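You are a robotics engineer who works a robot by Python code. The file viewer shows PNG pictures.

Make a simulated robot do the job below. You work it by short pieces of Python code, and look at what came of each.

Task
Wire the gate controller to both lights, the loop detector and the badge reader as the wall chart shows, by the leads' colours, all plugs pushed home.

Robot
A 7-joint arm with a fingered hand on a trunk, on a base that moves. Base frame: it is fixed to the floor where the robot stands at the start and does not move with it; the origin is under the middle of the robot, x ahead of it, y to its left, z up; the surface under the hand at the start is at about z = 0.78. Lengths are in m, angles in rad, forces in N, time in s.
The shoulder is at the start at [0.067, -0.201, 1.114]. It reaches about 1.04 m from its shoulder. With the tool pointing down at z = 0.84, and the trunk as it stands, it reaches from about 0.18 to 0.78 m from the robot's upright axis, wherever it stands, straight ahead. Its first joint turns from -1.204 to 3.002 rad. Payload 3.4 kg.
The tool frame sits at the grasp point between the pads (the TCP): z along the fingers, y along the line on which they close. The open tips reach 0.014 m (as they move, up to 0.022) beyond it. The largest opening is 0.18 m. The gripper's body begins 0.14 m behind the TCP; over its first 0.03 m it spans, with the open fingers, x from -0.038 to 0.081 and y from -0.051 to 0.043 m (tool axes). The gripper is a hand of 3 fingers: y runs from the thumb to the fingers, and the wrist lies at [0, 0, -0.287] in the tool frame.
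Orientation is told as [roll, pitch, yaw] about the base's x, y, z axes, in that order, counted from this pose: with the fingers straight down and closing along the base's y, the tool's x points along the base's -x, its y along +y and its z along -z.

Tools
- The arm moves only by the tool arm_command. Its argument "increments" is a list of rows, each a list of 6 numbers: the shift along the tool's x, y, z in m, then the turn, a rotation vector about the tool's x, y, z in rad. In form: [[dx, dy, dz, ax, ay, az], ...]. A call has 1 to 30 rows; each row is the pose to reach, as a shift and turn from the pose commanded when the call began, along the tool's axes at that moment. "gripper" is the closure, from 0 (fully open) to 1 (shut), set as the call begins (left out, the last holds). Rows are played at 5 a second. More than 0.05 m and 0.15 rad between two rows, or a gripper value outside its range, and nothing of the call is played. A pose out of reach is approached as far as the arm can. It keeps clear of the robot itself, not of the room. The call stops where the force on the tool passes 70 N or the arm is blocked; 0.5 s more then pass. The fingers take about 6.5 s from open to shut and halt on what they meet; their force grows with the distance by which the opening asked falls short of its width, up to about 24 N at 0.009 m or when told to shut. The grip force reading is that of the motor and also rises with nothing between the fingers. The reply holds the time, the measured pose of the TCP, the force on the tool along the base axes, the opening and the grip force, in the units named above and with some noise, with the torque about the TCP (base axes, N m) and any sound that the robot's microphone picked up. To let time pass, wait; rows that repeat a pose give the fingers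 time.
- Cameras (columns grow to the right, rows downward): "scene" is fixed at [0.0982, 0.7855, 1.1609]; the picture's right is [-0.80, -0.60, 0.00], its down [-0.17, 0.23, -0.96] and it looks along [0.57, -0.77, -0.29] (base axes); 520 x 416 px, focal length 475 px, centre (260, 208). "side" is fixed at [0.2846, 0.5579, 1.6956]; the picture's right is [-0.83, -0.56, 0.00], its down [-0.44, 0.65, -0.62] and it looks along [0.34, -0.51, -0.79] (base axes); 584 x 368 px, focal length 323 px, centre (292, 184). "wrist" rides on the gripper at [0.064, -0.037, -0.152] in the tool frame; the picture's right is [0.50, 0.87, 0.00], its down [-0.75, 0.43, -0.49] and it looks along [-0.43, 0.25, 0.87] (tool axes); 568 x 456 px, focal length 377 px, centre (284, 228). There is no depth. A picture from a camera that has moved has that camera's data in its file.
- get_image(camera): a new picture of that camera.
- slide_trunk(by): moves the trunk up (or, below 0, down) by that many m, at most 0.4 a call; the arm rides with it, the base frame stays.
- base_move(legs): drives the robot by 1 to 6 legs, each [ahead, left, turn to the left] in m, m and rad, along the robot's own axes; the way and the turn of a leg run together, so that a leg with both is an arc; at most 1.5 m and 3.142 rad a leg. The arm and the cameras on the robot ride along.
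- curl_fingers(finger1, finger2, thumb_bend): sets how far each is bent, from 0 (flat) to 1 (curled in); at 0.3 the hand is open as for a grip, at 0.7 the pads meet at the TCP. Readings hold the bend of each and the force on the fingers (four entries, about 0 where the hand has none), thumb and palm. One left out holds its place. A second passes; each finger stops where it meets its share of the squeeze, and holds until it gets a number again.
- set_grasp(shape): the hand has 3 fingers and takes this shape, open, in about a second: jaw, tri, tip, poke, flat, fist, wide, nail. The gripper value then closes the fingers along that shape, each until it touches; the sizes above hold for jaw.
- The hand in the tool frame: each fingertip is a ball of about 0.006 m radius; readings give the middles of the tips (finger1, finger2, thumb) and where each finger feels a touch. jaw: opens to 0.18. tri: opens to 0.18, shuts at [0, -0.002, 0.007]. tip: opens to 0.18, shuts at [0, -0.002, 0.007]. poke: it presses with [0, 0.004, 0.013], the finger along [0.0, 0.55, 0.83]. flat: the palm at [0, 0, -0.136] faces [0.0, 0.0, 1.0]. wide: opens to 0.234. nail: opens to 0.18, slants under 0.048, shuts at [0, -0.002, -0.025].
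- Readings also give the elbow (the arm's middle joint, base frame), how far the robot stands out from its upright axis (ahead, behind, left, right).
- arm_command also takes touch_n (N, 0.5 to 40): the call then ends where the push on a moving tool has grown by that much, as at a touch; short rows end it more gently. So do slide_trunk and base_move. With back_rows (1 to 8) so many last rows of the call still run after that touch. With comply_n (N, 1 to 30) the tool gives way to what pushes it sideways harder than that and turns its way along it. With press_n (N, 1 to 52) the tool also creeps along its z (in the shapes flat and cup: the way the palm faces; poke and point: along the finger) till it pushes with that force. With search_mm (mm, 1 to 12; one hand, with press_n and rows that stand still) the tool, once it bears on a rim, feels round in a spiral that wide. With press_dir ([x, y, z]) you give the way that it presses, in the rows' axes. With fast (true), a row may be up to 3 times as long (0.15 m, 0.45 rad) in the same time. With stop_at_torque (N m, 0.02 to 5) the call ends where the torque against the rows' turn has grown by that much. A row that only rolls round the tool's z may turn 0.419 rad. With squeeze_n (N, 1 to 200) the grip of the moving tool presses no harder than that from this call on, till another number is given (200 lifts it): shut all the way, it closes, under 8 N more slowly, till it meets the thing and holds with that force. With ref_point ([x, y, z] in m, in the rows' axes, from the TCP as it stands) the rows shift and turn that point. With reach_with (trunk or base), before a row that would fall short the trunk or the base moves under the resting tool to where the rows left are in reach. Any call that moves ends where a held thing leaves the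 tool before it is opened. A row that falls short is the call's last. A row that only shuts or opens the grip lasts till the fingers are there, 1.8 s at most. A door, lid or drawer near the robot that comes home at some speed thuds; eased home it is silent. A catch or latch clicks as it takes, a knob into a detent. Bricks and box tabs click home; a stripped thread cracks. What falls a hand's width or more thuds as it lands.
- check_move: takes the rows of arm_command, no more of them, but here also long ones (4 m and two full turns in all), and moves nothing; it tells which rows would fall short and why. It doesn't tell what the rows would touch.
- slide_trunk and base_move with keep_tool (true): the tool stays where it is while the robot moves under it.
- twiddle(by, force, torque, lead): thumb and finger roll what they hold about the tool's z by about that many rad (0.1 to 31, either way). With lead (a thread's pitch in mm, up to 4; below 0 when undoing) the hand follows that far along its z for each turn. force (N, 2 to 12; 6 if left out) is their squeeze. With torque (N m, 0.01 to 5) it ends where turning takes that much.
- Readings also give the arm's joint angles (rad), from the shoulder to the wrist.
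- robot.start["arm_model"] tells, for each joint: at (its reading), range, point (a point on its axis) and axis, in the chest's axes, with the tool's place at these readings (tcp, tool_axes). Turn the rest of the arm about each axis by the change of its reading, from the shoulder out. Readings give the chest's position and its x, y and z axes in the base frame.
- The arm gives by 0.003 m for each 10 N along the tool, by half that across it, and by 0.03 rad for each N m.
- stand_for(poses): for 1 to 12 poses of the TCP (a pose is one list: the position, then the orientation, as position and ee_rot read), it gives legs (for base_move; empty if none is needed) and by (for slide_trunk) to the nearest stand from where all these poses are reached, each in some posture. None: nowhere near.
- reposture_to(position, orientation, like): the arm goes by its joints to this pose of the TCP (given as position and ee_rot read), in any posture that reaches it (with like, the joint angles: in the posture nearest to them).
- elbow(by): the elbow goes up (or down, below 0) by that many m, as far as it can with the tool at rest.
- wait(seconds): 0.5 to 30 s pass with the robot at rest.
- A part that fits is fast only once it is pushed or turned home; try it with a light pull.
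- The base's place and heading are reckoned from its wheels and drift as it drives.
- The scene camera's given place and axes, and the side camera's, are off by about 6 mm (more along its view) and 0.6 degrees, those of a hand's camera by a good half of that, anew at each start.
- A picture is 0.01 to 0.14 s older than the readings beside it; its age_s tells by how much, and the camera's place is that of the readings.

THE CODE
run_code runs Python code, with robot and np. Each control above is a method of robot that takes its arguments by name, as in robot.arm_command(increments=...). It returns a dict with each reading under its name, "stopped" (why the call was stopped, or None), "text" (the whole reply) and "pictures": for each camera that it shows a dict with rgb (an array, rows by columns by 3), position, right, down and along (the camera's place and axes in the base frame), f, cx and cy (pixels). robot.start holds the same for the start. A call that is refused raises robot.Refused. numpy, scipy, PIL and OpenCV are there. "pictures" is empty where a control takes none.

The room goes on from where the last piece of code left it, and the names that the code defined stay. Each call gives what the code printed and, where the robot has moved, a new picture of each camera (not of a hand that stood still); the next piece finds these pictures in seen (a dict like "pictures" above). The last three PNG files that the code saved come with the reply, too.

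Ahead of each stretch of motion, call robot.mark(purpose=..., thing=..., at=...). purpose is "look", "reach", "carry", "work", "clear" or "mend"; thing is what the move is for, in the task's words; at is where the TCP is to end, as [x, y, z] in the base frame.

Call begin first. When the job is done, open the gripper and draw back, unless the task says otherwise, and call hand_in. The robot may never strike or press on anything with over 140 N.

Request:
begin()

```text
The code runs in /workdir/runs/start0.
t: 0.0
position: [0.444, -0.0209, 1.0829]
ee_rot: [0.0, 0.0, 0.0]
wrist_force: [-0.6, -0.4, -0.3]
moment: [-0.02, 0.0, -0.02]
gripper_width: 0.1802
grasp_force: 0.1
shape: jaw
bend: [0.3, 0.3, 0.3]
finger forces: [0.0, 0.0, 0.0, 0.0, 0.0, 0.0]
fingertips: [[0.0836, 0.0483, 0.0074], [-0.0829, 0.048, 0.0073], [-0.0003, -0.0964, 0.0068]]
joint angles: [1.948, 0.454, -1.03, 2.066, 2.086, -2.009, 0.213]
elbow: [0.4116, -0.3472, 1.2068]
trunk travel left (down, up): [-0.223, 0.32]
robot x, y, heading: [0.0009, -0.0004, -0.003]
stands out: [0.536, 0.256, 0.239, 0.427]
chest position: [0.0518, -0.0027, 1.1165]
chest axes: [[0.9868, 0.0005, -0.1622], [0.0, 1.0, 0.003], [0.1622, -0.003, 0.9867]]
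at 0 s; pictures: scene, wrist, side
```

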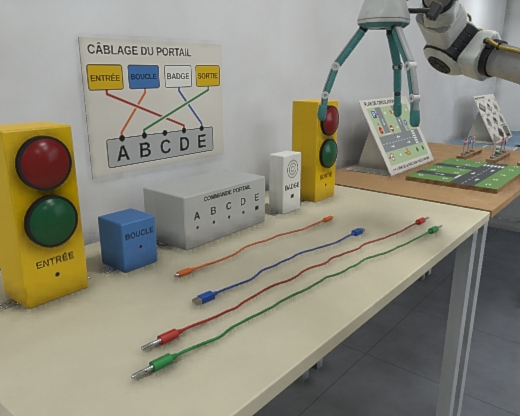

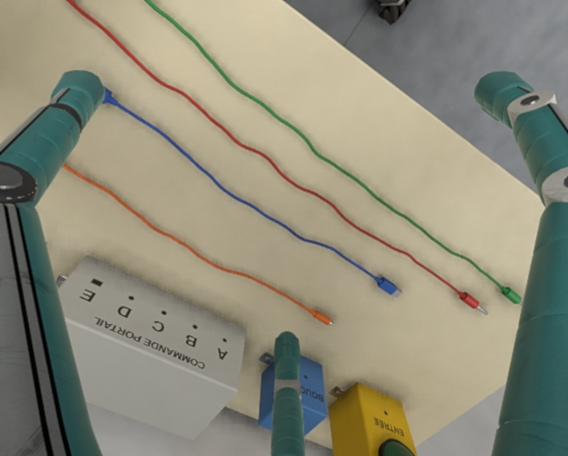

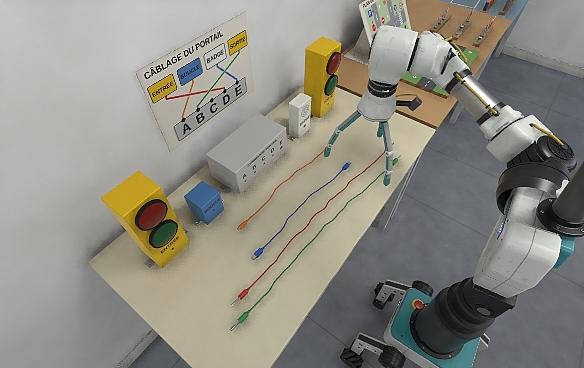

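```python
from PIL import Image
import cv2, json
print(robot.start.keys())
P0=robot.start['pictures']
for k,p in P0.items():
    print(k,{a:(b if a!='rgb' else b.shape) for a,b in p.items()})
print(robot.start['arm_model'])
def crop(p,box,s,name):
    im=Image.fromarray(p['rgb']).crop(box)
    im=im.resize((int(im.width*s),int(im.height*s)),Image.BICUBIC); im.save(name)
crop(P0['scene'],(70,25,240,190),6,'a.png')
crop(P0['scene'],(0,90,350,320),4,'b.png')
crop(P0['wrist'],(0,0,568,456),2.5,'c.png')
```

```text
dict_keys(['stopped', 'text', 't', 'position', 'ee_rot', 'wrist_force', 'moment', 'gripper_width', 'grasp_force', 'shape', 'bend', 'finger forces', 'fingertips', 'joint angles', 'elbow', 'trunk travel left (down, up)', 'robot x, y, heading', 'stands out', 'chest position', 'chest axes', 'pictures', 'arm_model'])
scene {'position': array([0.0982, 0.7855, 1.1609]), 'right': array([-0.8034, -0.5955,  0.    ]), 'down': array([-0.1706,  0.2302, -0.9581]), 'along': array([ 0.5705, -0.7697, -0.2866]), 'f': 474.6, 'cx': 260.0, 'cy': 208.0, 'age_s': 0.092, 'rgb': (416, 520, 3)}
wrist {'position': array([ 0.3791, -0.0585,  1.2332]), 'right': array([-5.014e-01,  8.652e-01,  2.000e-04]), 'down': array([0.7537, 0.4366, 0.4912]), 'along': array([ 0.4248,  0.2465, -0.871 ]), 'f': 376.7, 'cx': 284.0, 'cy': 228.0, 'age_s': 0.018, 'rgb': (456, 568, 3)}
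side {'position': array([0.2846, 0.5579, 1.6956]), 'right': array([-0.8304, -0.5572,  0.    ]), 'down': array([-0.4384,  0.6533, -0.6172]), 'along': array([ 0.3439, -0.5125, -0.7868]), 'f': 323.1, 'cx': 292.0, 'cy': 184.0, 'age_s': 0.09, 'rgb': (368, 584, 3)}
{'at': [1.94709, 0.45291, -1.0294, 2.06647, 2.08514, -2.0087, 0.21345], 'range': [[-1.15192, 2.96706], [-0.40143, 2.56563], [-2.56563, 2.56563], [0.03491, 2.51327], [-2.86234, 2.86234], [-2.00713, 2.00713], [-3.00197, 3.00197]], 'point': [[0.0156, -0.1227, 0.0005], [0.0155, -0.1976, 0.0007], [0.1119, -0.2481, 0.0393], [0.3418, -0.341, 0.1493], [0.3384, -0.2407, 0.2116], [0.3399, -0.0123, 0.3145], [0.349, -0.0126, 0.2603]], 'axis': [[-0.0005, -1.0, 0.003], [0.3711, -0.0029, -0.9286], [0.8347, -0.4371, 0.3349], [-0.5277, -0.4609, 0.7135], [-0.2586, 0.8873, 0.382], [0.964, 0.2119, 0.1604], [0.1652, -0.0052, -0.9862]], 'slides': [False, False, False, False, False, False, False], 'tcp': [0.3874, -0.0138, 0.0312], 'tool_axes': [[-0.9863, -0.0001, -0.1652], [0.0007, 1.0, -0.0051], [0.1652, -0.0052, -0.9862]]}
at 0 s; pictures: a.png, b.png, c.png
```

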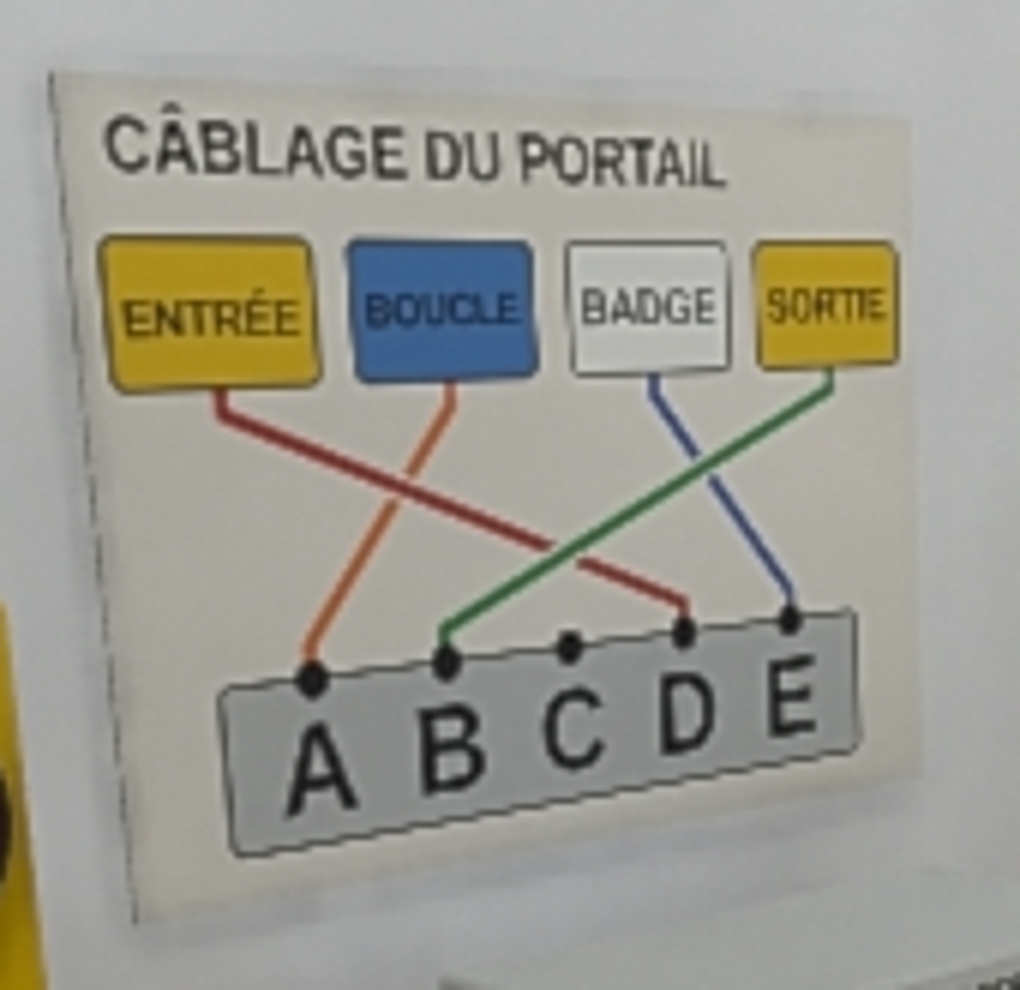

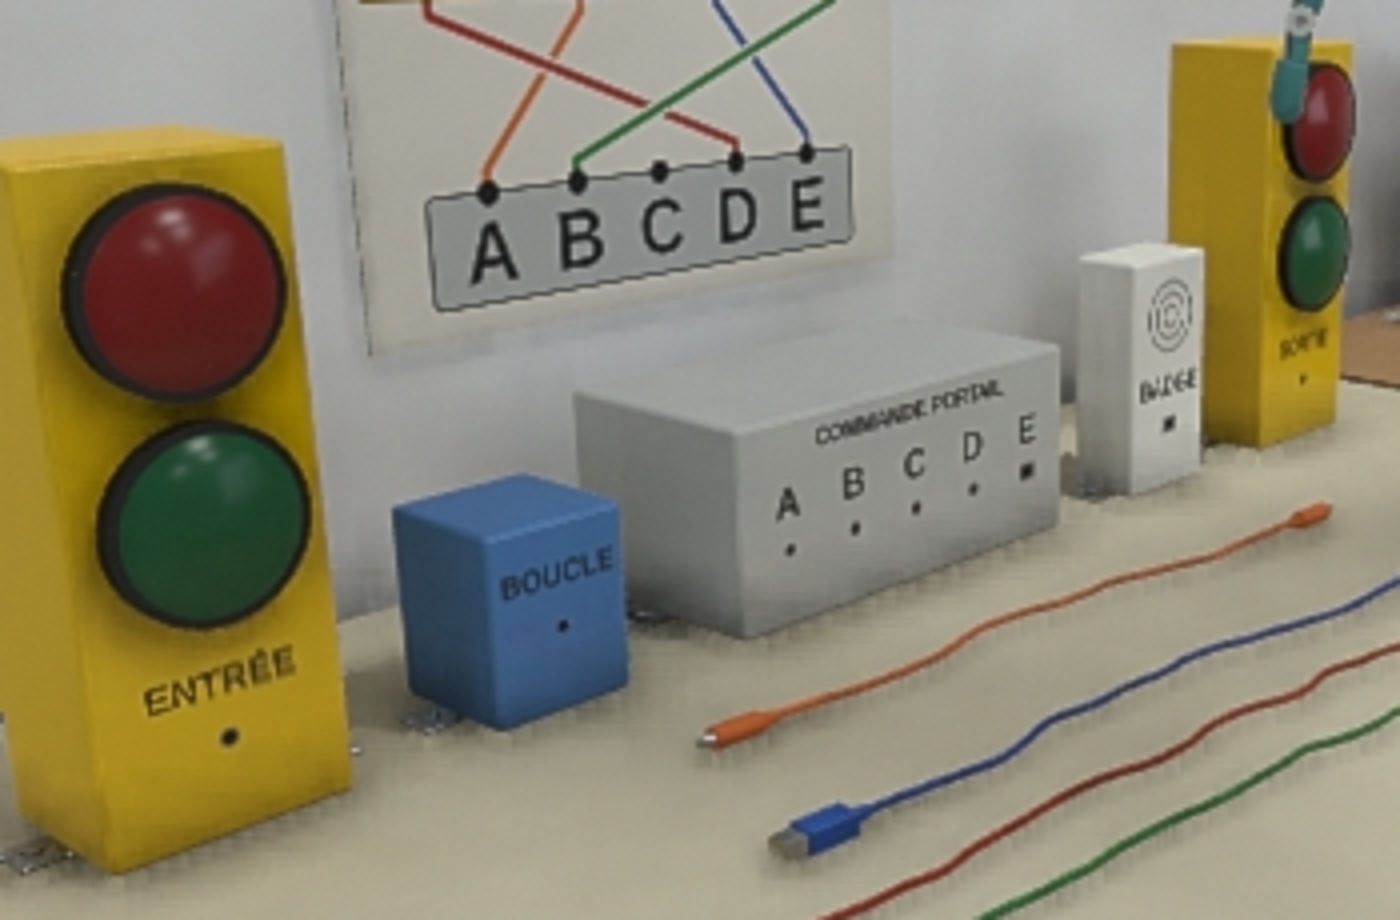

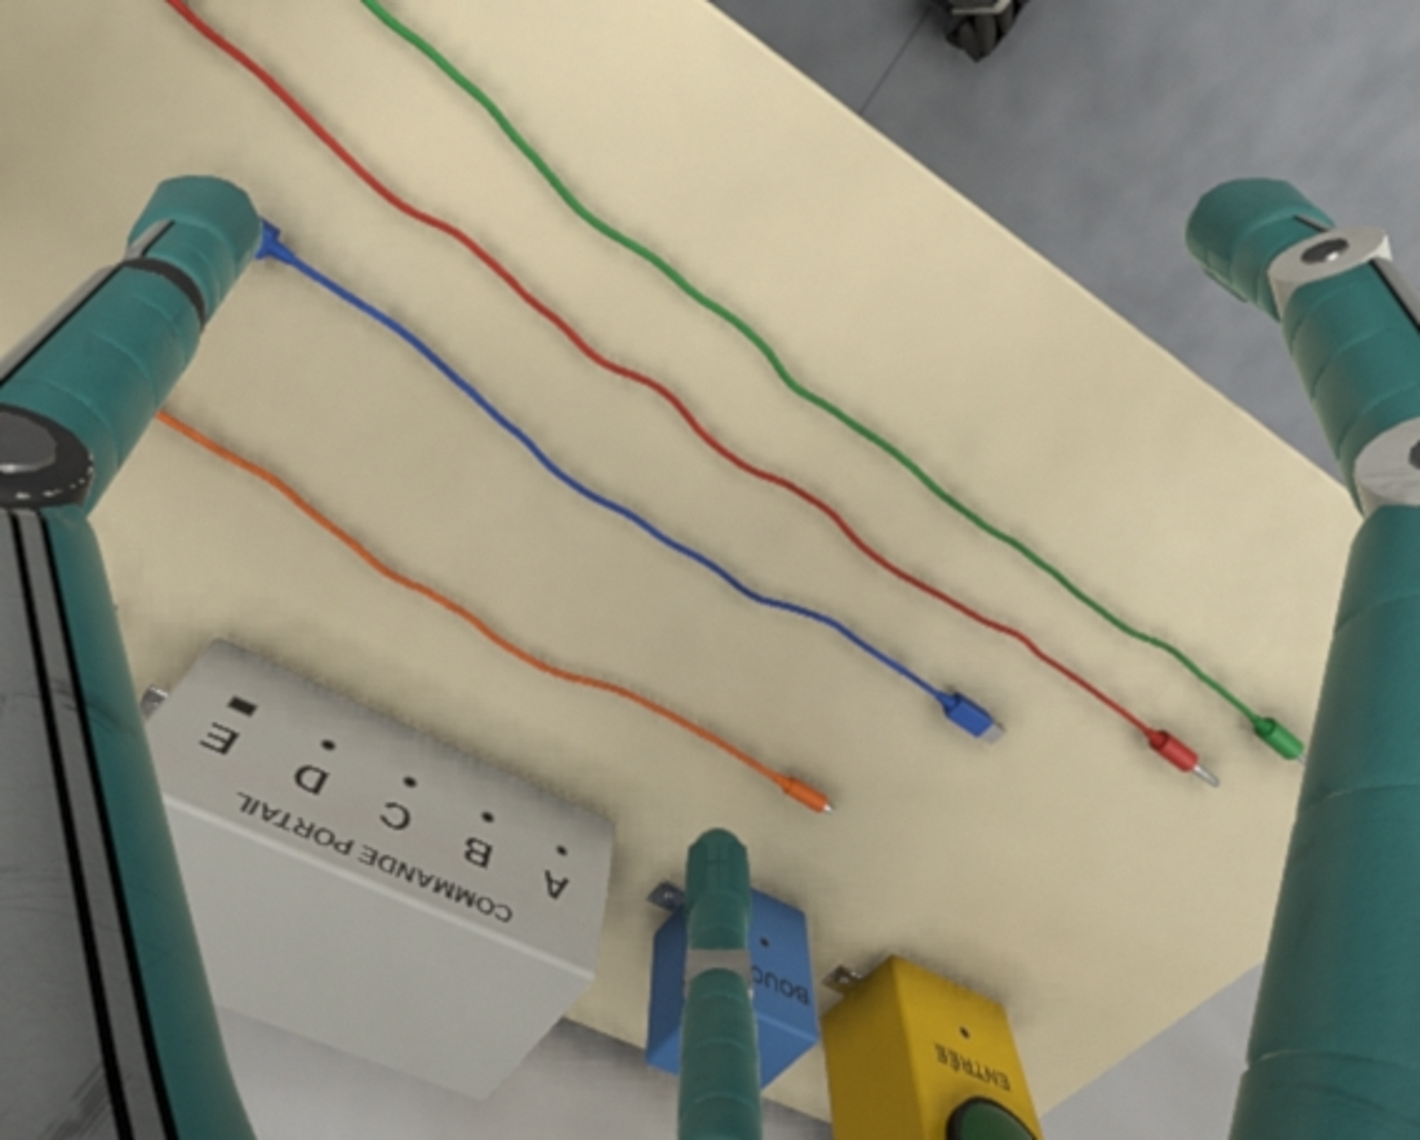

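```python
import time
def grab(cam,n=8):
    ims=[];
    for i in range(n):
        r=robot.get_image(camera=cam); p=r['pictures'][cam]; ims.append(p['rgb'].astype(float))
    q=dict(p); q['f32']=np.mean(ims,0); q['rgb']=np.clip(q['f32']+.5,0,255).astype(np.uint8); q['sd']=np.std(ims,0).mean()
    return q
t=time.time()
S0=grab('scene');D0=grab('side');W0=grab('wrist')
print(time.time()-t,S0['sd'],D0['sd'],W0['sd'])
r=robot.get_image(camera='wrist');print(r['text'],r.keys(), r['pictures']['wrist']['position'])
from PIL import ImageDraw
def crop(p,box,s,name,pts=None,grid=10):
    im=Image.fromarray(p['rgb']).crop(box)
    im=im.resize((int(im.width*s),int(im.height*s)),Image.BICUBIC)
    d=ImageDraw.Draw(im)
    if grid:
        for u in range((box[0]//grid+1)*grid,box[2],grid):
            x=(u-box[0])*s; d.line([x,0,x,6],fill=(255,0,255)); d.text((x+2,6),str(u),fill=(255,0,255))
        for v in range((box[1]//grid+1)*grid,box[3],grid):
            y=(v-box[1])*s; d.line([0,y,6,y],fill=(255,0,255)); d.text((8,y-5),str(v),fill=(255,0,255))
    if pts is not None:
        for (u,v) in pts:
            x=(u-box[0])*s;y=(v-box[1])*s
            d.line([x-5,y,x+5,y],fill=(0,255,255)); d.line([x,y-5,x,y+5],fill=(0,255,255))
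    if name: im.save(name)
    return im
crop(S0,(115,255,245,395),8,'a.png')
crop(S0,(300,180,460,260),8,'b.png')
crop(W0,(300,260,540,350),6,'c.png')
```

```text
7.556203126907349 0.6908712131969295 0.6887154654153411 6.5029058892046
taken dict_keys(['stopped', 'text', 'taken', 'pictures']) [ 0.3791 -0.0585  1.2332]
at 0 s; pictures: a.png, b.png, c.png
```

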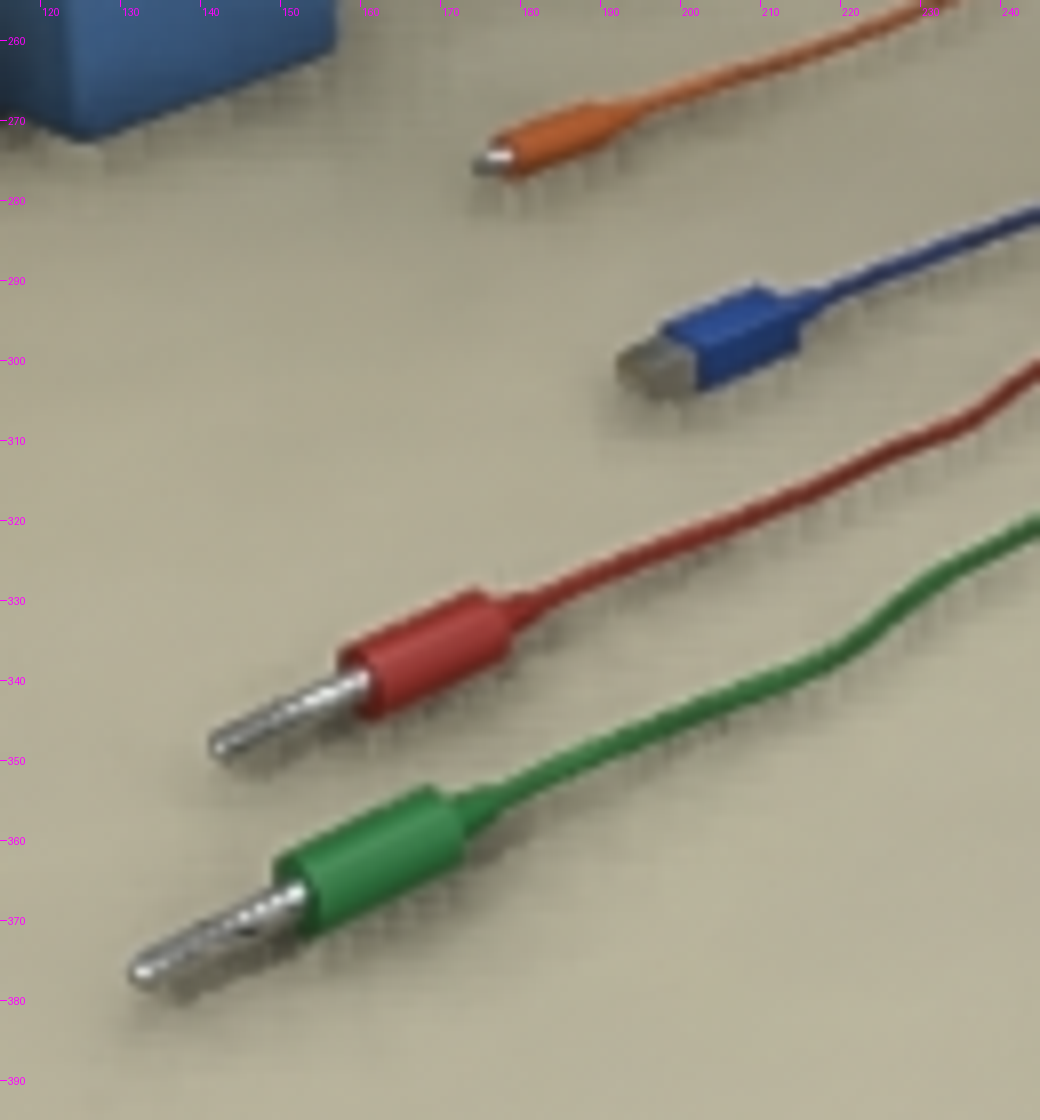

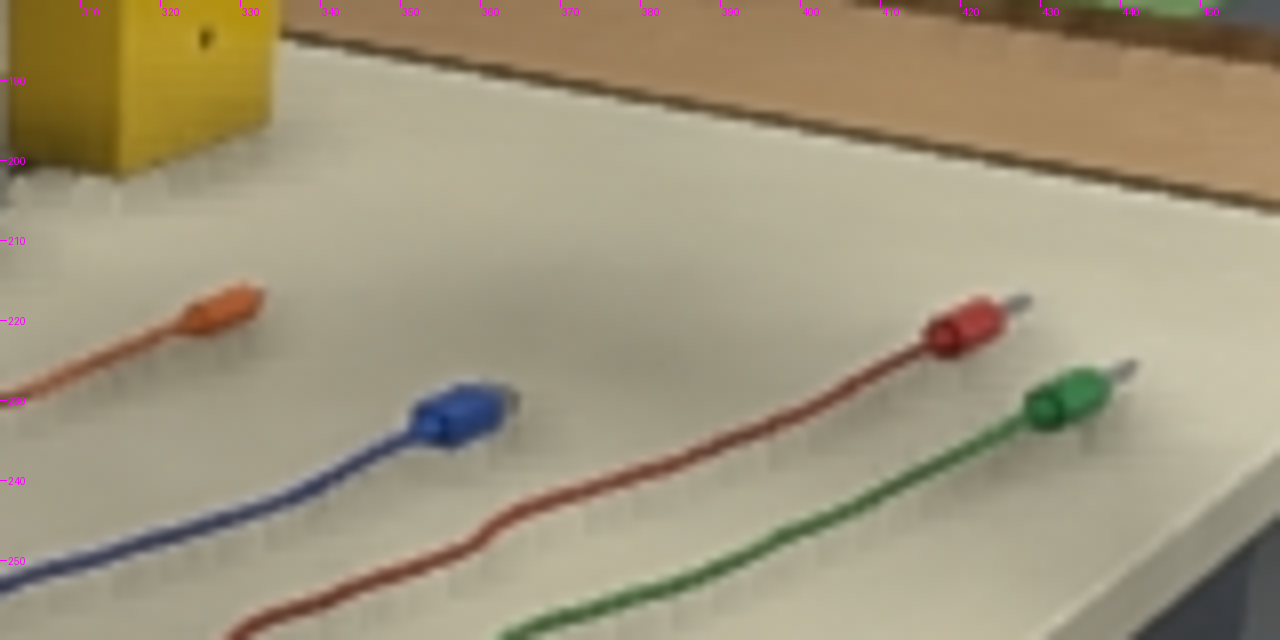

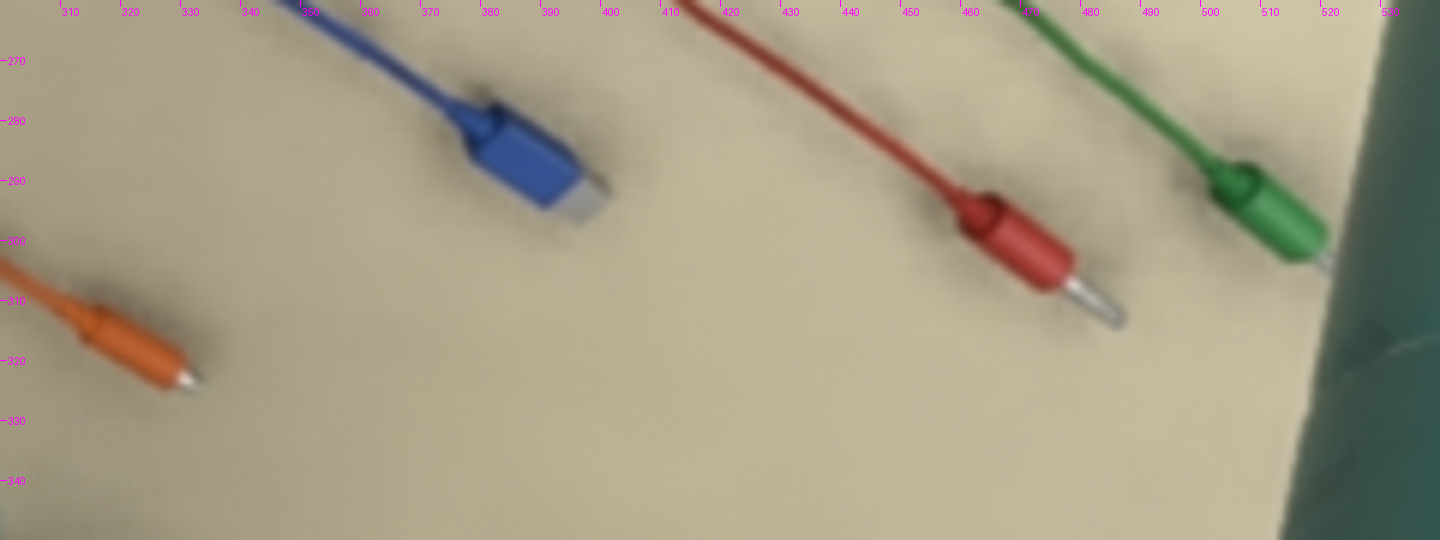

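```python
crop(S0,(20,170,350,320),5,'a.png')
crop(D0,(140,80,420,345),5,'b.png')
crop(W0,(50,240,440,456),4,'c.png')
```

```text
at 0 s; pictures: a.png, b.png, c.png
```

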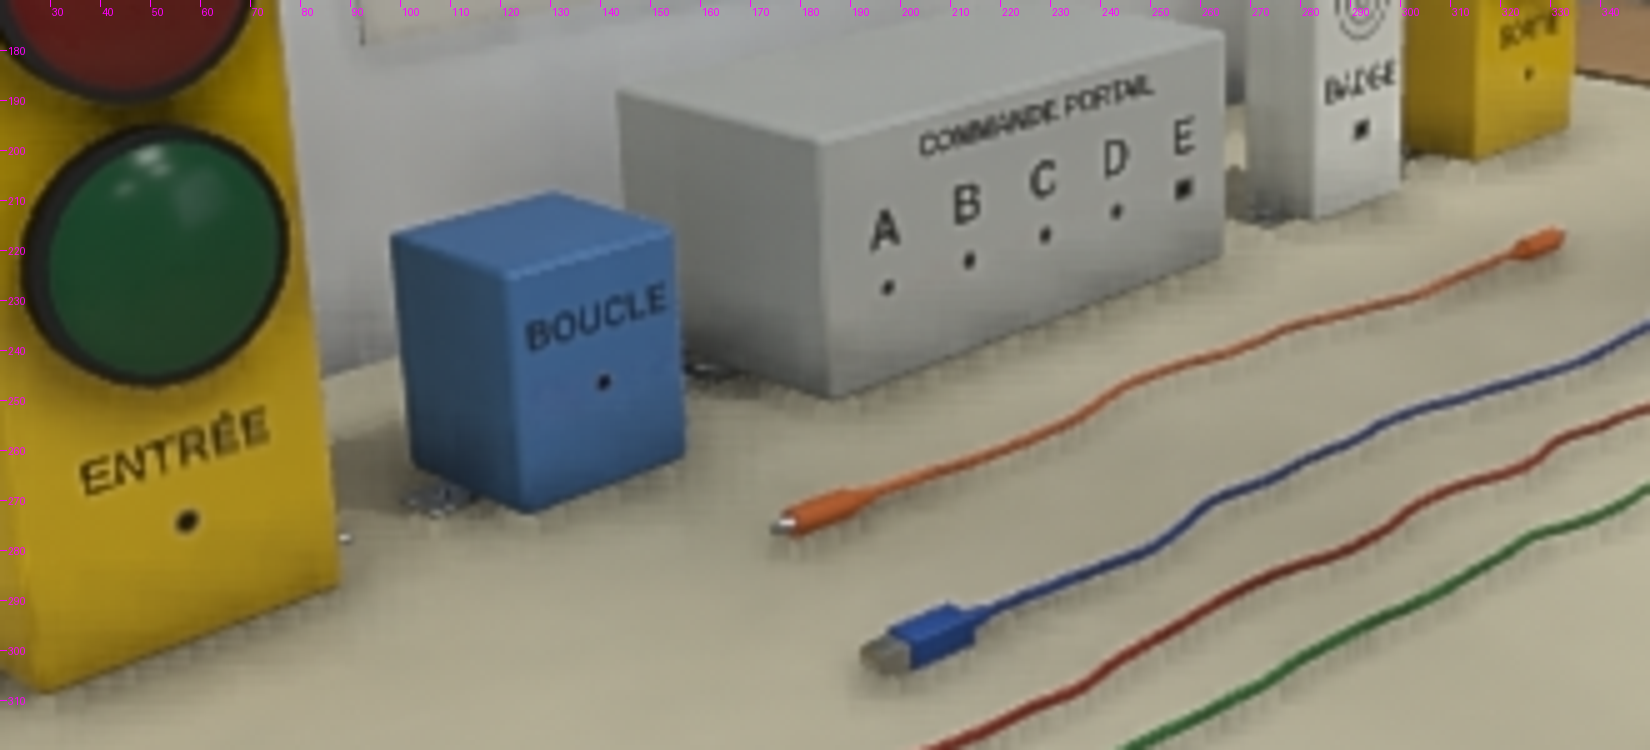

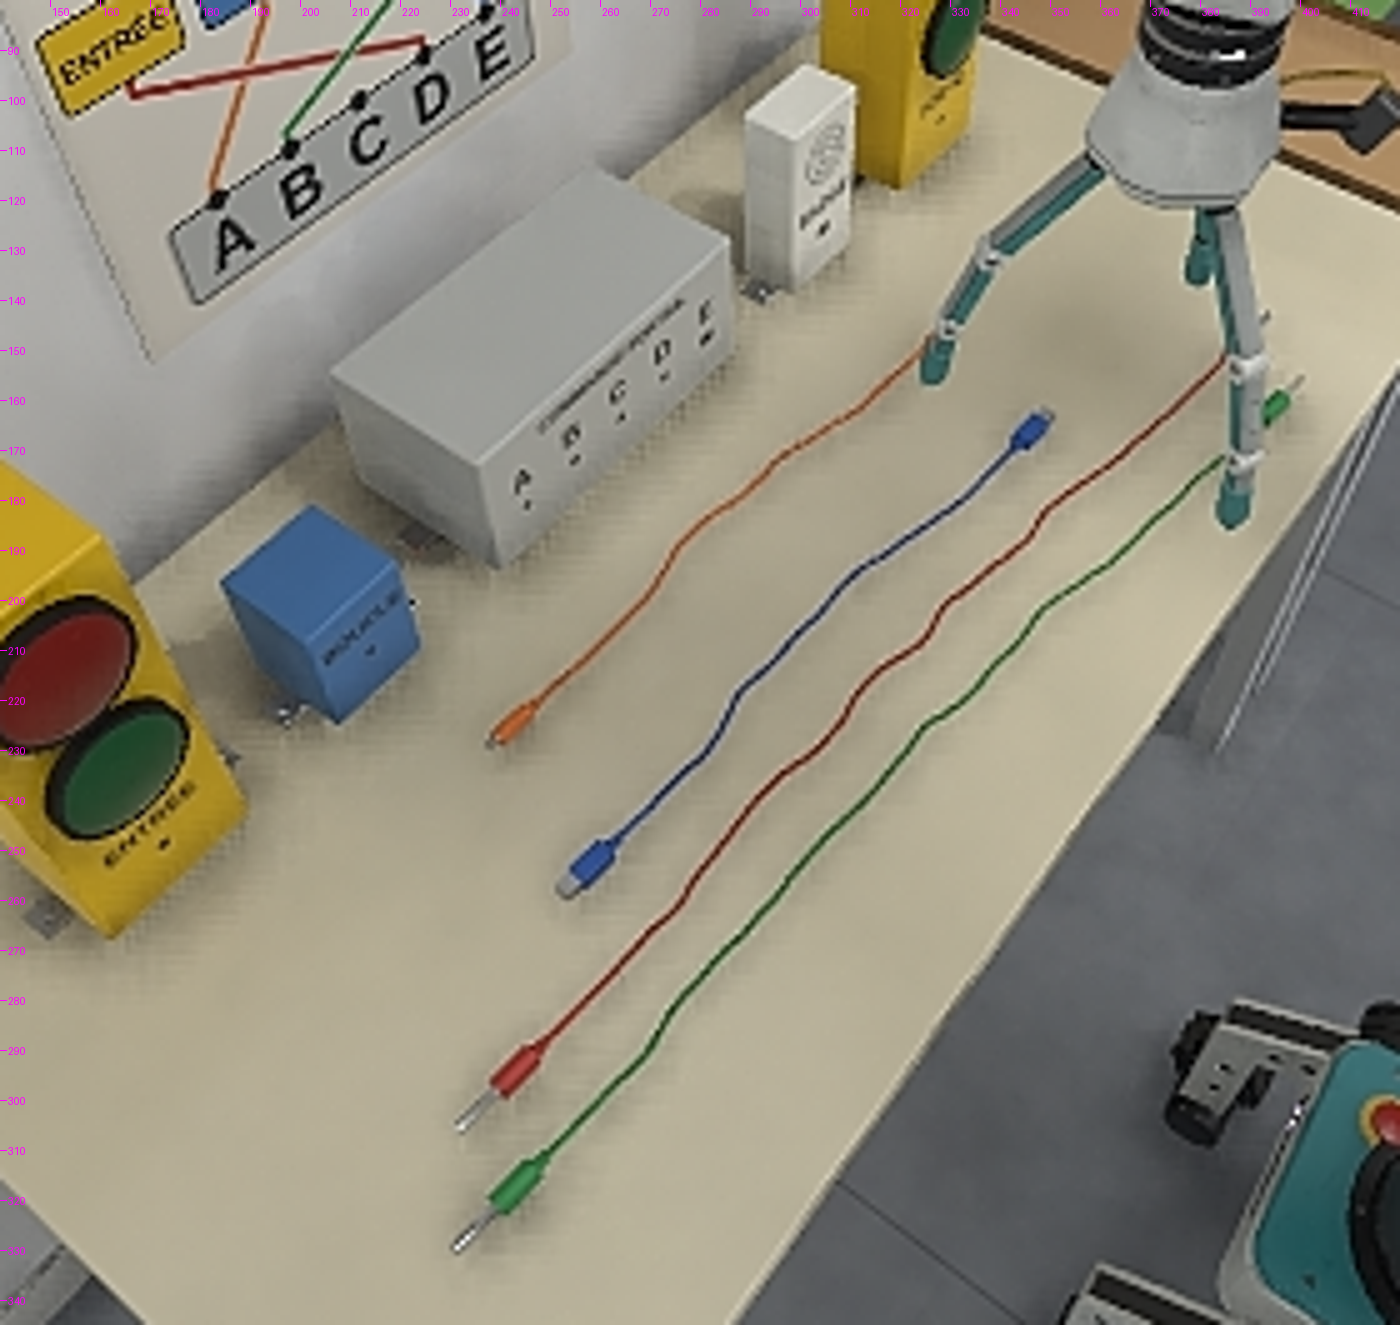

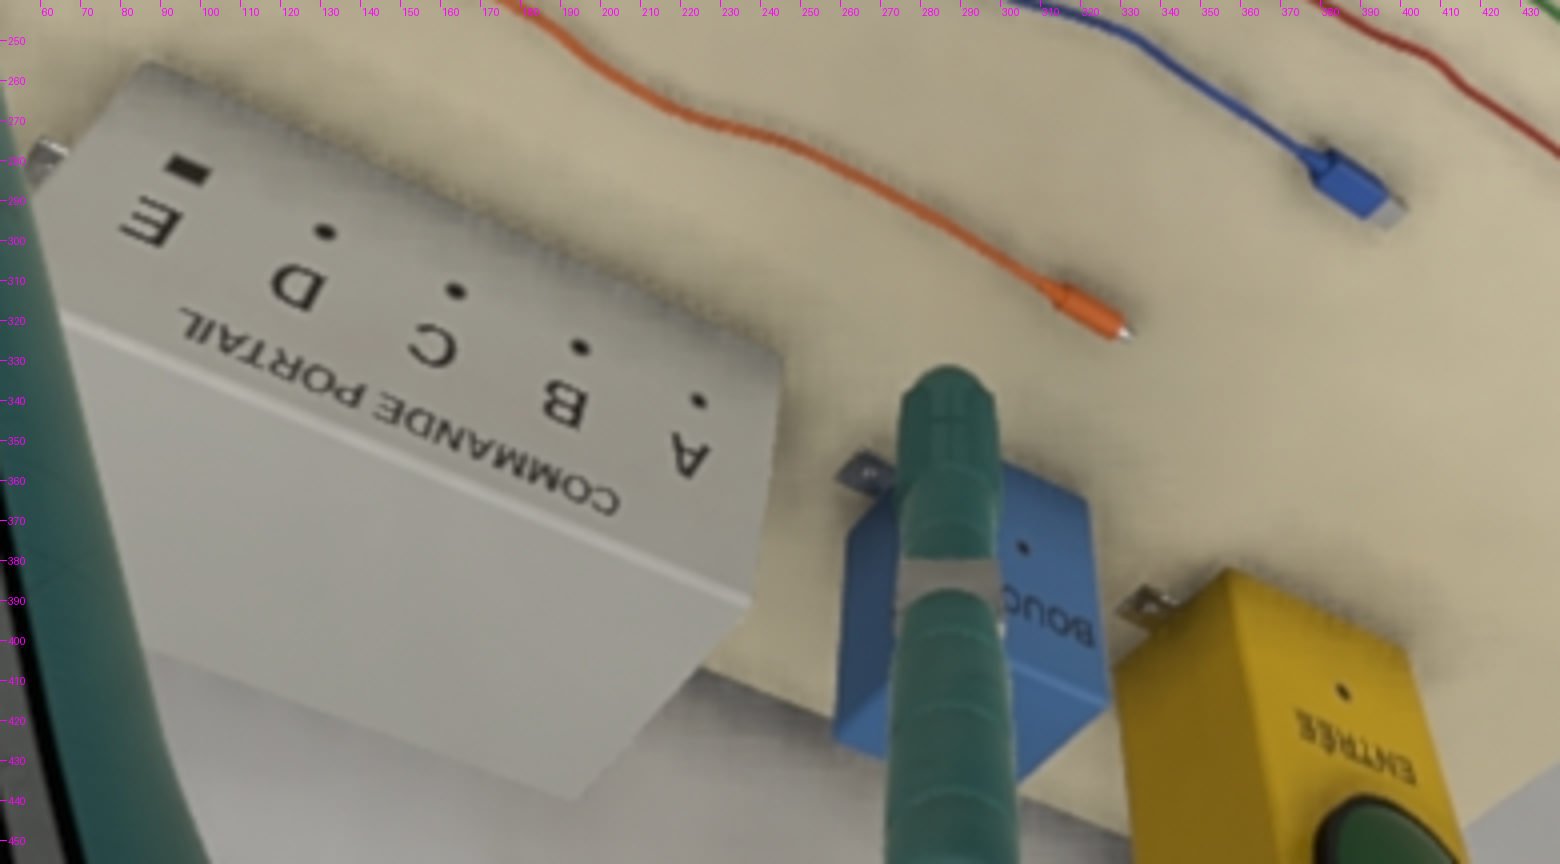

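```python
from scipy.spatial.transform import Rotation as Rot
from scipy.optimize import least_squares
np.set_printoptions(precision=4,suppress=True,linewidth=160)
def camR(p):
    M=np.array([p['right'],p['down'],p['along']]).T
    u,s,vt=np.linalg.svd(M); return u@vt
def ray(p,uv):
    d=camR(p)@np.array([(uv[0]-p['cx'])/p['f'],(uv[1]-p['cy'])/p['f'],1]); return np.array(p['position']),d/np.linalg.norm(d)
def proj(p,X):
    c=(np.asarray(X)-p['position'])@camR(p); return np.stack([p['cx']+p['f']*c[...,0]/c[...,2],p['cy']+p['f']*c[...,1]/c[...,2]],-1)
def onz(p,uv,z):
    o,d=ray(p,uv); return o+d*(z-o[2])/d[2]
def tri(obs):
    A=np.zeros((3,3));b=np.zeros(3)
    for p,uv in obs:
        o,d=ray(p,uv);M=np.eye(3)-np.outer(d,d);A+=M;b+=M@o
    return np.linalg.solve(A,b)
def blob(p,uv,r=3):
    g=p.get('f32',p['rgb']).astype(float).mean(2)
    for it in range(2):
        u,v=int(uv[0]),int(uv[1]); w=g[v-r:v+r+1,u-r:u+r+1]
        bg=np.median(np.r_[w[0],w[-1],w[:,0],w[:,-1]]); k=np.clip(bg-w-0.15*(bg-w.min()),0,None)
        yy,xx=np.mgrid[v-r:v+r+1,u-r:u+r+1]
        uv=((k*xx).sum()/k.sum()+.5,(k*yy).sum()/k.sum()+.5)
    return np.array(uv)
s=lambda x,y:(20+x/5,170+y/5); d=lambda x,y:(140+x/5,80+y/5); w=lambda x,y:(50+x/4,240+y/4)
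OBS={}
socks={'ENT':(s(187,521),d(164,844),w(1343,692)),'BOU':(s(604,382),d(371,651),w(1023,547)),'A':(s(888,287),d(528,505),w(699,401)),'B':(s(969,260),d(575,460),w(581,347)),
'C':(s(1046,235),d(621,417),w(456,291)),'D':(s(1117,211),d(665,377),w(325,232)),'E':(s(1184,189),d(707,338),w(188,169)),'BAD':(s(1361,129),d(823,230),None),'SOR':(s(1529,74),d(940,119),None)}
for k,(a,b,c) in socks.items():
    OBS[k]={'S':blob(S0,a,4 if k in('ENT','E','BAD') else 3),'D':blob(D0,b,2)}
    if c: OBS[k]['W0']=blob(W0,c,7 if k=='E' else 4)
oth={'cTL':(s(820,143),d(480,463),w(750,603)),'cBL':(s(833,399),d(499,570),w(783,357)),'cTR':(s(1224,32),d(729,239),None),'cBR':(s(1222,256),d(735,349),w(148,60)),
'cTLb':(s(616,90),d(331,372),w(573,800)),
'bBL':(s(526,515),d(337,724),w(1088,499)),'bTL':(s(508,274),d(310,639),w(1110,706)),'bBR':(s(685,456),d(420,645),None),'bTR':(s(674,229),d(397,562),None),
'eBL':(s(48,695),d(111,938),w(1408,650)),'eBR':(s(340,583),d(248,805),w(1230,568)),
'gBL':(s(1314,218),d(797,291),None),'gBR':(s(1400,189),d(850,243),None),'sBL':(s(1476,159),d(899,189),None),'sBR':(s(1569,126),d(970,125),None)}
for k,(a,b,c) in oth.items():
    OBS[k]={'S':np.array(a),'D':np.array(b)}
    if c: OBS[k]['W0']=np.array(c)
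a8=lambda x,y:np.array((115+x/8,255+y/8)); b8=lambda x,y:np.array((300+x/8,180+y/8)); c6=lambda x,y:np.array((300+x/6,260+y/6))
OBS['oL']={'S':a8(555,140),'D':np.array(d(514,723)),'W0':c6(135,348)}
OBS['bL']={'S':a8(732,338),'D':np.array(d(592,864)),'W0':c6(525,156)}
OBS['rL']={'S':a8(425,654),'D':np.array(d(516,1072)),'W0':c6(1018,242)}
OBS['gL']={'S':a8(370,860),'D':np.array(d(516,1187)),'W0':c6(1270,213)}
OBS['rLt']={'S':a8(217,748),'D':np.array(d(461,1127)),'W0':c6(1118,320)}
OBS['gLt']={'S':a8(140,973),'D':np.array(d(457,1248))}
OBS['bR']={'S':b8(462,414),'D':np.array(d(1030,433))}
OBS['gR']={'S':b8(1069,398),'D':np.array(d(1273,408))}
CAM={'S':S0,'D':D0,'W0':W0}
for k,o in OBS.items():
    X=tri([(CAM[c],uv) for c,uv in o.items()])
    print(k,X,[ (c,np.round(proj(CAM[c],X)-uv,1)) for c,uv in o.items()])
```

```text
ENT [0.8161 0.3939 0.8231] [('S', array([ 0.6, -1.1])), ('D', array([0.5, 2.5])), ('W0', array([-2.7,  2.3]))]
BOU [0.8061 0.2242 0.8233] [('S', array([-0.1, -1.2])), ('D', array([0.7, 2.3])), ('W0', array([-3. ,  2.1]))]
A [0.7978 0.0746 0.8234] [('S', array([-0.8, -1.2])), ('D', array([0.9, 2.3])), ('W0', array([-3.7,  2.1]))]
B [0.7951 0.0247 0.8233] [('S', array([-0.9, -1.2])), ('D', array([0.8, 2.4])), ('W0', array([-4.,  2.]))]
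C [ 0.7923 -0.0252  0.8232] [('S', array([-0.9, -1.2])), ('D', array([0.7, 2.4])), ('W0', array([-4.3,  1.9]))]
D [ 0.79   -0.0752  0.8227] [('S', array([-1.1, -1.1])), ('D', array([0.8, 2.3])), ('W0', array([-4.7,  1.8]))]
E [ 0.7875 -0.1251  0.8224] [('S', array([-1.3, -1. ])), ('D', array([0.9, 2.3])), ('W0', array([-5. ,  1.8]))]
BAD [ 0.7929 -0.2978  0.812 ] [('S', array([-1.3,  0. ])), ('D', array([ 0.9, -0. ]))]
SOR [ 0.7916 -0.4822  0.8079] [('S', array([-2. ,  0.1])), ('D', array([ 1.4, -0. ]))]
cTL [0.8018 0.1066 0.8963] [('S', array([-0.4, -1.4])), ('D', array([0.6, 2.6])), ('W0', array([-4.2,  2.4]))]
cBL [0.8018 0.1075 0.7808] [('S', array([-0.9, -1.3])), ('D', array([1.1, 2.5])), ('W0', array([-3.7,  2.3]))]
cTR [ 0.7987 -0.1741  0.89  ] [('S', array([-1.4,  0. ])), ('D', array([ 1., -0.]))]
cBR [ 0.7876 -0.1597  0.779 ] [('S', array([-0.9, -1.4])), ('D', array([0.4, 2.6])), ('W0', array([-5.4,  1.1]))]
cTLb [0.9381 0.1003 0.8962] [('S', array([-0.2, -0.8])), ('D', array([0.4, 2.3])), ('W0', array([-3.7,  2.8]))]
bBL [0.8113 0.2624 0.7795] [('S', array([-0.2, -1.3])), ('D', array([0.9, 2.6])), ('W0', array([-3.2,  2.4]))]
bTL [0.8095 0.2609 0.8781] [('S', array([ 0.3, -1.5])), ('D', array([0.5, 2.8])), ('W0', array([-3.6,  2.5]))]
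bBR [0.8222 0.1741 0.7685] [('S', array([-0.6, -0. ])), ('D', array([ 0.4, -0.1]))]
bTR [0.8175 0.176  0.8699] [('S', array([-0.7, -0. ])), ('D', array([ 0.5, -0.1]))]
eBL [0.821  0.4471 0.7803] [('S', array([ 0.2, -1.8])), ('D', array([0.9, 2.9])), ('W0', array([-3. ,  2.1]))]
eBR [0.8157 0.3399 0.7811] [('S', array([ 0.6, -2.1])), ('D', array([0.6, 3.3])), ('W0', array([-3.6,  2.2]))]
gBL [ 0.7969 -0.2618  0.7686] [('S', array([-0.3,  0. ])), ('D', array([ 0.2, -0. ]))]
gBR [ 0.7896 -0.3362  0.7687] [('S', array([-1.,  0.])), ('D', array([ 0.7, -0. ]))]
sBL [ 0.7902 -0.421   0.7672] [('S', array([-1.5,  0.1])), ('D', array([ 1.1, -0. ]))]
sBR [ 0.7852 -0.5345  0.764 ] [('S', array([-0.8,  0. ])), ('D', array([ 0.6, -0. ]))]
oL [0.7138 0.1998 0.7852] [('S', array([-0.4, -1.8])), ('D', array([0.8, 2.5])), ('W0', array([-3.4,  1.6]))]
bL [0.611  0.2496 0.785 ] [('S', array([-0.7, -2.1])), ('D', array([1.1, 2.4])), ('W0', array([-3.3,  1.4]))]
rL [0.5694 0.3749 0.7859] [('S', array([-0. , -2.4])), ('D', array([0.9, 2.5])), ('W0', array([-3.3,  1.3]))]
gL [0.5302 0.4233 0.7857] [('S', array([ 0.2, -2.7])), ('D', array([0.9, 2.6])), ('W0', array([-3.4,  1.2]))]
rLt [0.5759 0.4162 0.7856] [('S', array([ 0.8, -2.6])), ('D', array([0.6, 2.7])), ('W0', array([-3.3,  1.3]))]
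gLt [0.5461 0.4596 0.7739] [('S', array([ 0., -0.])), ('D', array([-0.,  0.]))]
bR [ 0.5598 -0.2279  0.7747] [('S', array([-2.1,  0.1])), ('D', array([1.3, 0. ]))]
gR [ 0.4171 -0.3549  0.7737] [('S', array([-2.2,  0.1])), ('D', array([1.4, 0.1]))]
at 0 s; pictures: none, as the robot has not moved
```

```python
def corr(p,e):
    q=dict(p); R=camR(p); q['position']=np.array(p['position'])+R@e[:3]; R2=R@Rot.from_rotvec(e[3:]).as_matrix()
    q['right'],q['down'],q['along']=R2.T; return q
table_pts=['cBL','cBR','bBL','bBR','eBL','eBR','gBL','gBR','sBL','sBR']
def BA0():
    names=list(OBS); X0=np.array([tri([(CAM[c],uv) for c,uv in OBS[k].items()]) for k in names])
    def un(x): return {c:corr(CAM[c],x[6*i:6*i+6]) for i,c in enumerate(['S','D','W0'])},x[18],dict(zip(names,x[19:].reshape(-1,3)))
    def f(x):
        C,zt,X=un(x); r=[]
        for i,k in enumerate([1,1,.6]): r+=list(x[6*i:6*i+3]/(.004*k))+list(x[6*i+3:6*i+6]/(.007*k))
        for k in names:
            for c,uv in OBS[k].items(): r+=list((proj(C[c],X[k])-uv)/(.15 if k in socks else .5))
        r+=[(X[k][2]-zt)/.0003 for k in table_pts]+[(zt-.78)/.004]
        return np.array(r)
    o=least_squares(f,np.r_[np.zeros(18),.78,X0.ravel()]); print(o.cost,o.x[:18].reshape(3,6),o.x[18]); return un(o.x)
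C0,zt,X0=BA0()
for k,v in X0.items(): print(k,v)
for k,uv in {'oR':b8(226,309),'rR':b8(968,327),'rRt':b8(1028,299),'gRt':b8(1134,366)}.items(): X0[k]=onz(C0['S'],uv,zt+.0065); print(k,X0[k])
for uv in [(89,262),(272,367),(436,129),(174,345)]: print(onz(C0['D'],uv,zt))
crop(S0,(290,0,450,140),8,'a.png',pts=proj(C0['S'],np.array(robot.start['position'])+np.array(robot.start['fingertips'])*[-1,1,-1]))
crop(D0,(300,20,470,200),7,'b.png',pts=proj(C0['D'],np.array(robot.start['position'])+np.array(robot.start['fingertips'])*[-1,1,-1]))
crop(W0,(0,0,568,456),2.5,'c.png',pts=proj(C0['W0'],np.array(robot.start['position'])+np.array(robot.start['fingertips'])*[-1,1,-1]),grid=20)
```

```text
30.069878156776156 [[ 0.0002  0.0011  0.005   0.0015 -0.0028 -0.005 ]
 [-0.0019  0.0039 -0.003  -0.0075  0.0049 -0.0018]
 [-0.0002 -0.     -0.0014 -0.0018 -0.0012 -0.0008]] 0.7792030784554707
ENT [0.8126 0.397  0.822 ]
BOU [0.8032 0.2275 0.822 ]
A [0.7948 0.078  0.8221]
B [0.7921 0.0283 0.8221]
C [ 0.7894 -0.0215  0.8221]
D [ 0.7869 -0.0713  0.8219]
E [ 0.7841 -0.121   0.8219]
BAD [ 0.7768 -0.2722  0.8215]
SOR [ 0.7745 -0.451   0.8186]
cTL [0.7992 0.1105 0.8946]
cBL [0.7984 0.111  0.7792]
cTR [ 0.784  -0.1534  0.8963]
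cBR [ 0.7839 -0.1545  0.7792]
cTLb [0.9356 0.1038 0.8944]
bBL [0.807  0.2657 0.7791]
bTL [0.8065 0.2648 0.8764]
bBR [0.8034 0.1897 0.7792]
bTR [0.8025 0.1889 0.8753]
eBL [0.8165 0.45   0.7792]
eBR [0.8119 0.3438 0.7793]
gBL [ 0.781  -0.2361  0.7792]
gBR [ 0.7738 -0.3096  0.7792]
sBL [ 0.7729 -0.3904  0.7792]
sBR [ 0.7664 -0.4958  0.7792]
oL [0.7107 0.2035 0.7841]
bL [0.6078 0.2531 0.7843]
rL [0.5659 0.3784 0.7857]
gL [0.5266 0.4267 0.7858]
rLt [0.5724 0.4199 0.7854]
gLt [0.5327 0.4685 0.7859]
bR [ 0.5484 -0.204   0.7863]
gR [ 0.4095 -0.3275  0.7866]
oR [ 0.6537 -0.2529  0.7857]
rR [ 0.4576 -0.3798  0.7857]
rRt [ 0.452  -0.4209  0.7857]
gRt [ 0.4039 -0.3725  0.7857]
[1.015  0.5604 0.7792]
[0.3942 0.4791 0.7792]
[ 0.3389 -0.6004  0.7792]
[0.6338 0.5794 0.7792]
at 0 s; pictures: a.png, b.png, c.png
```

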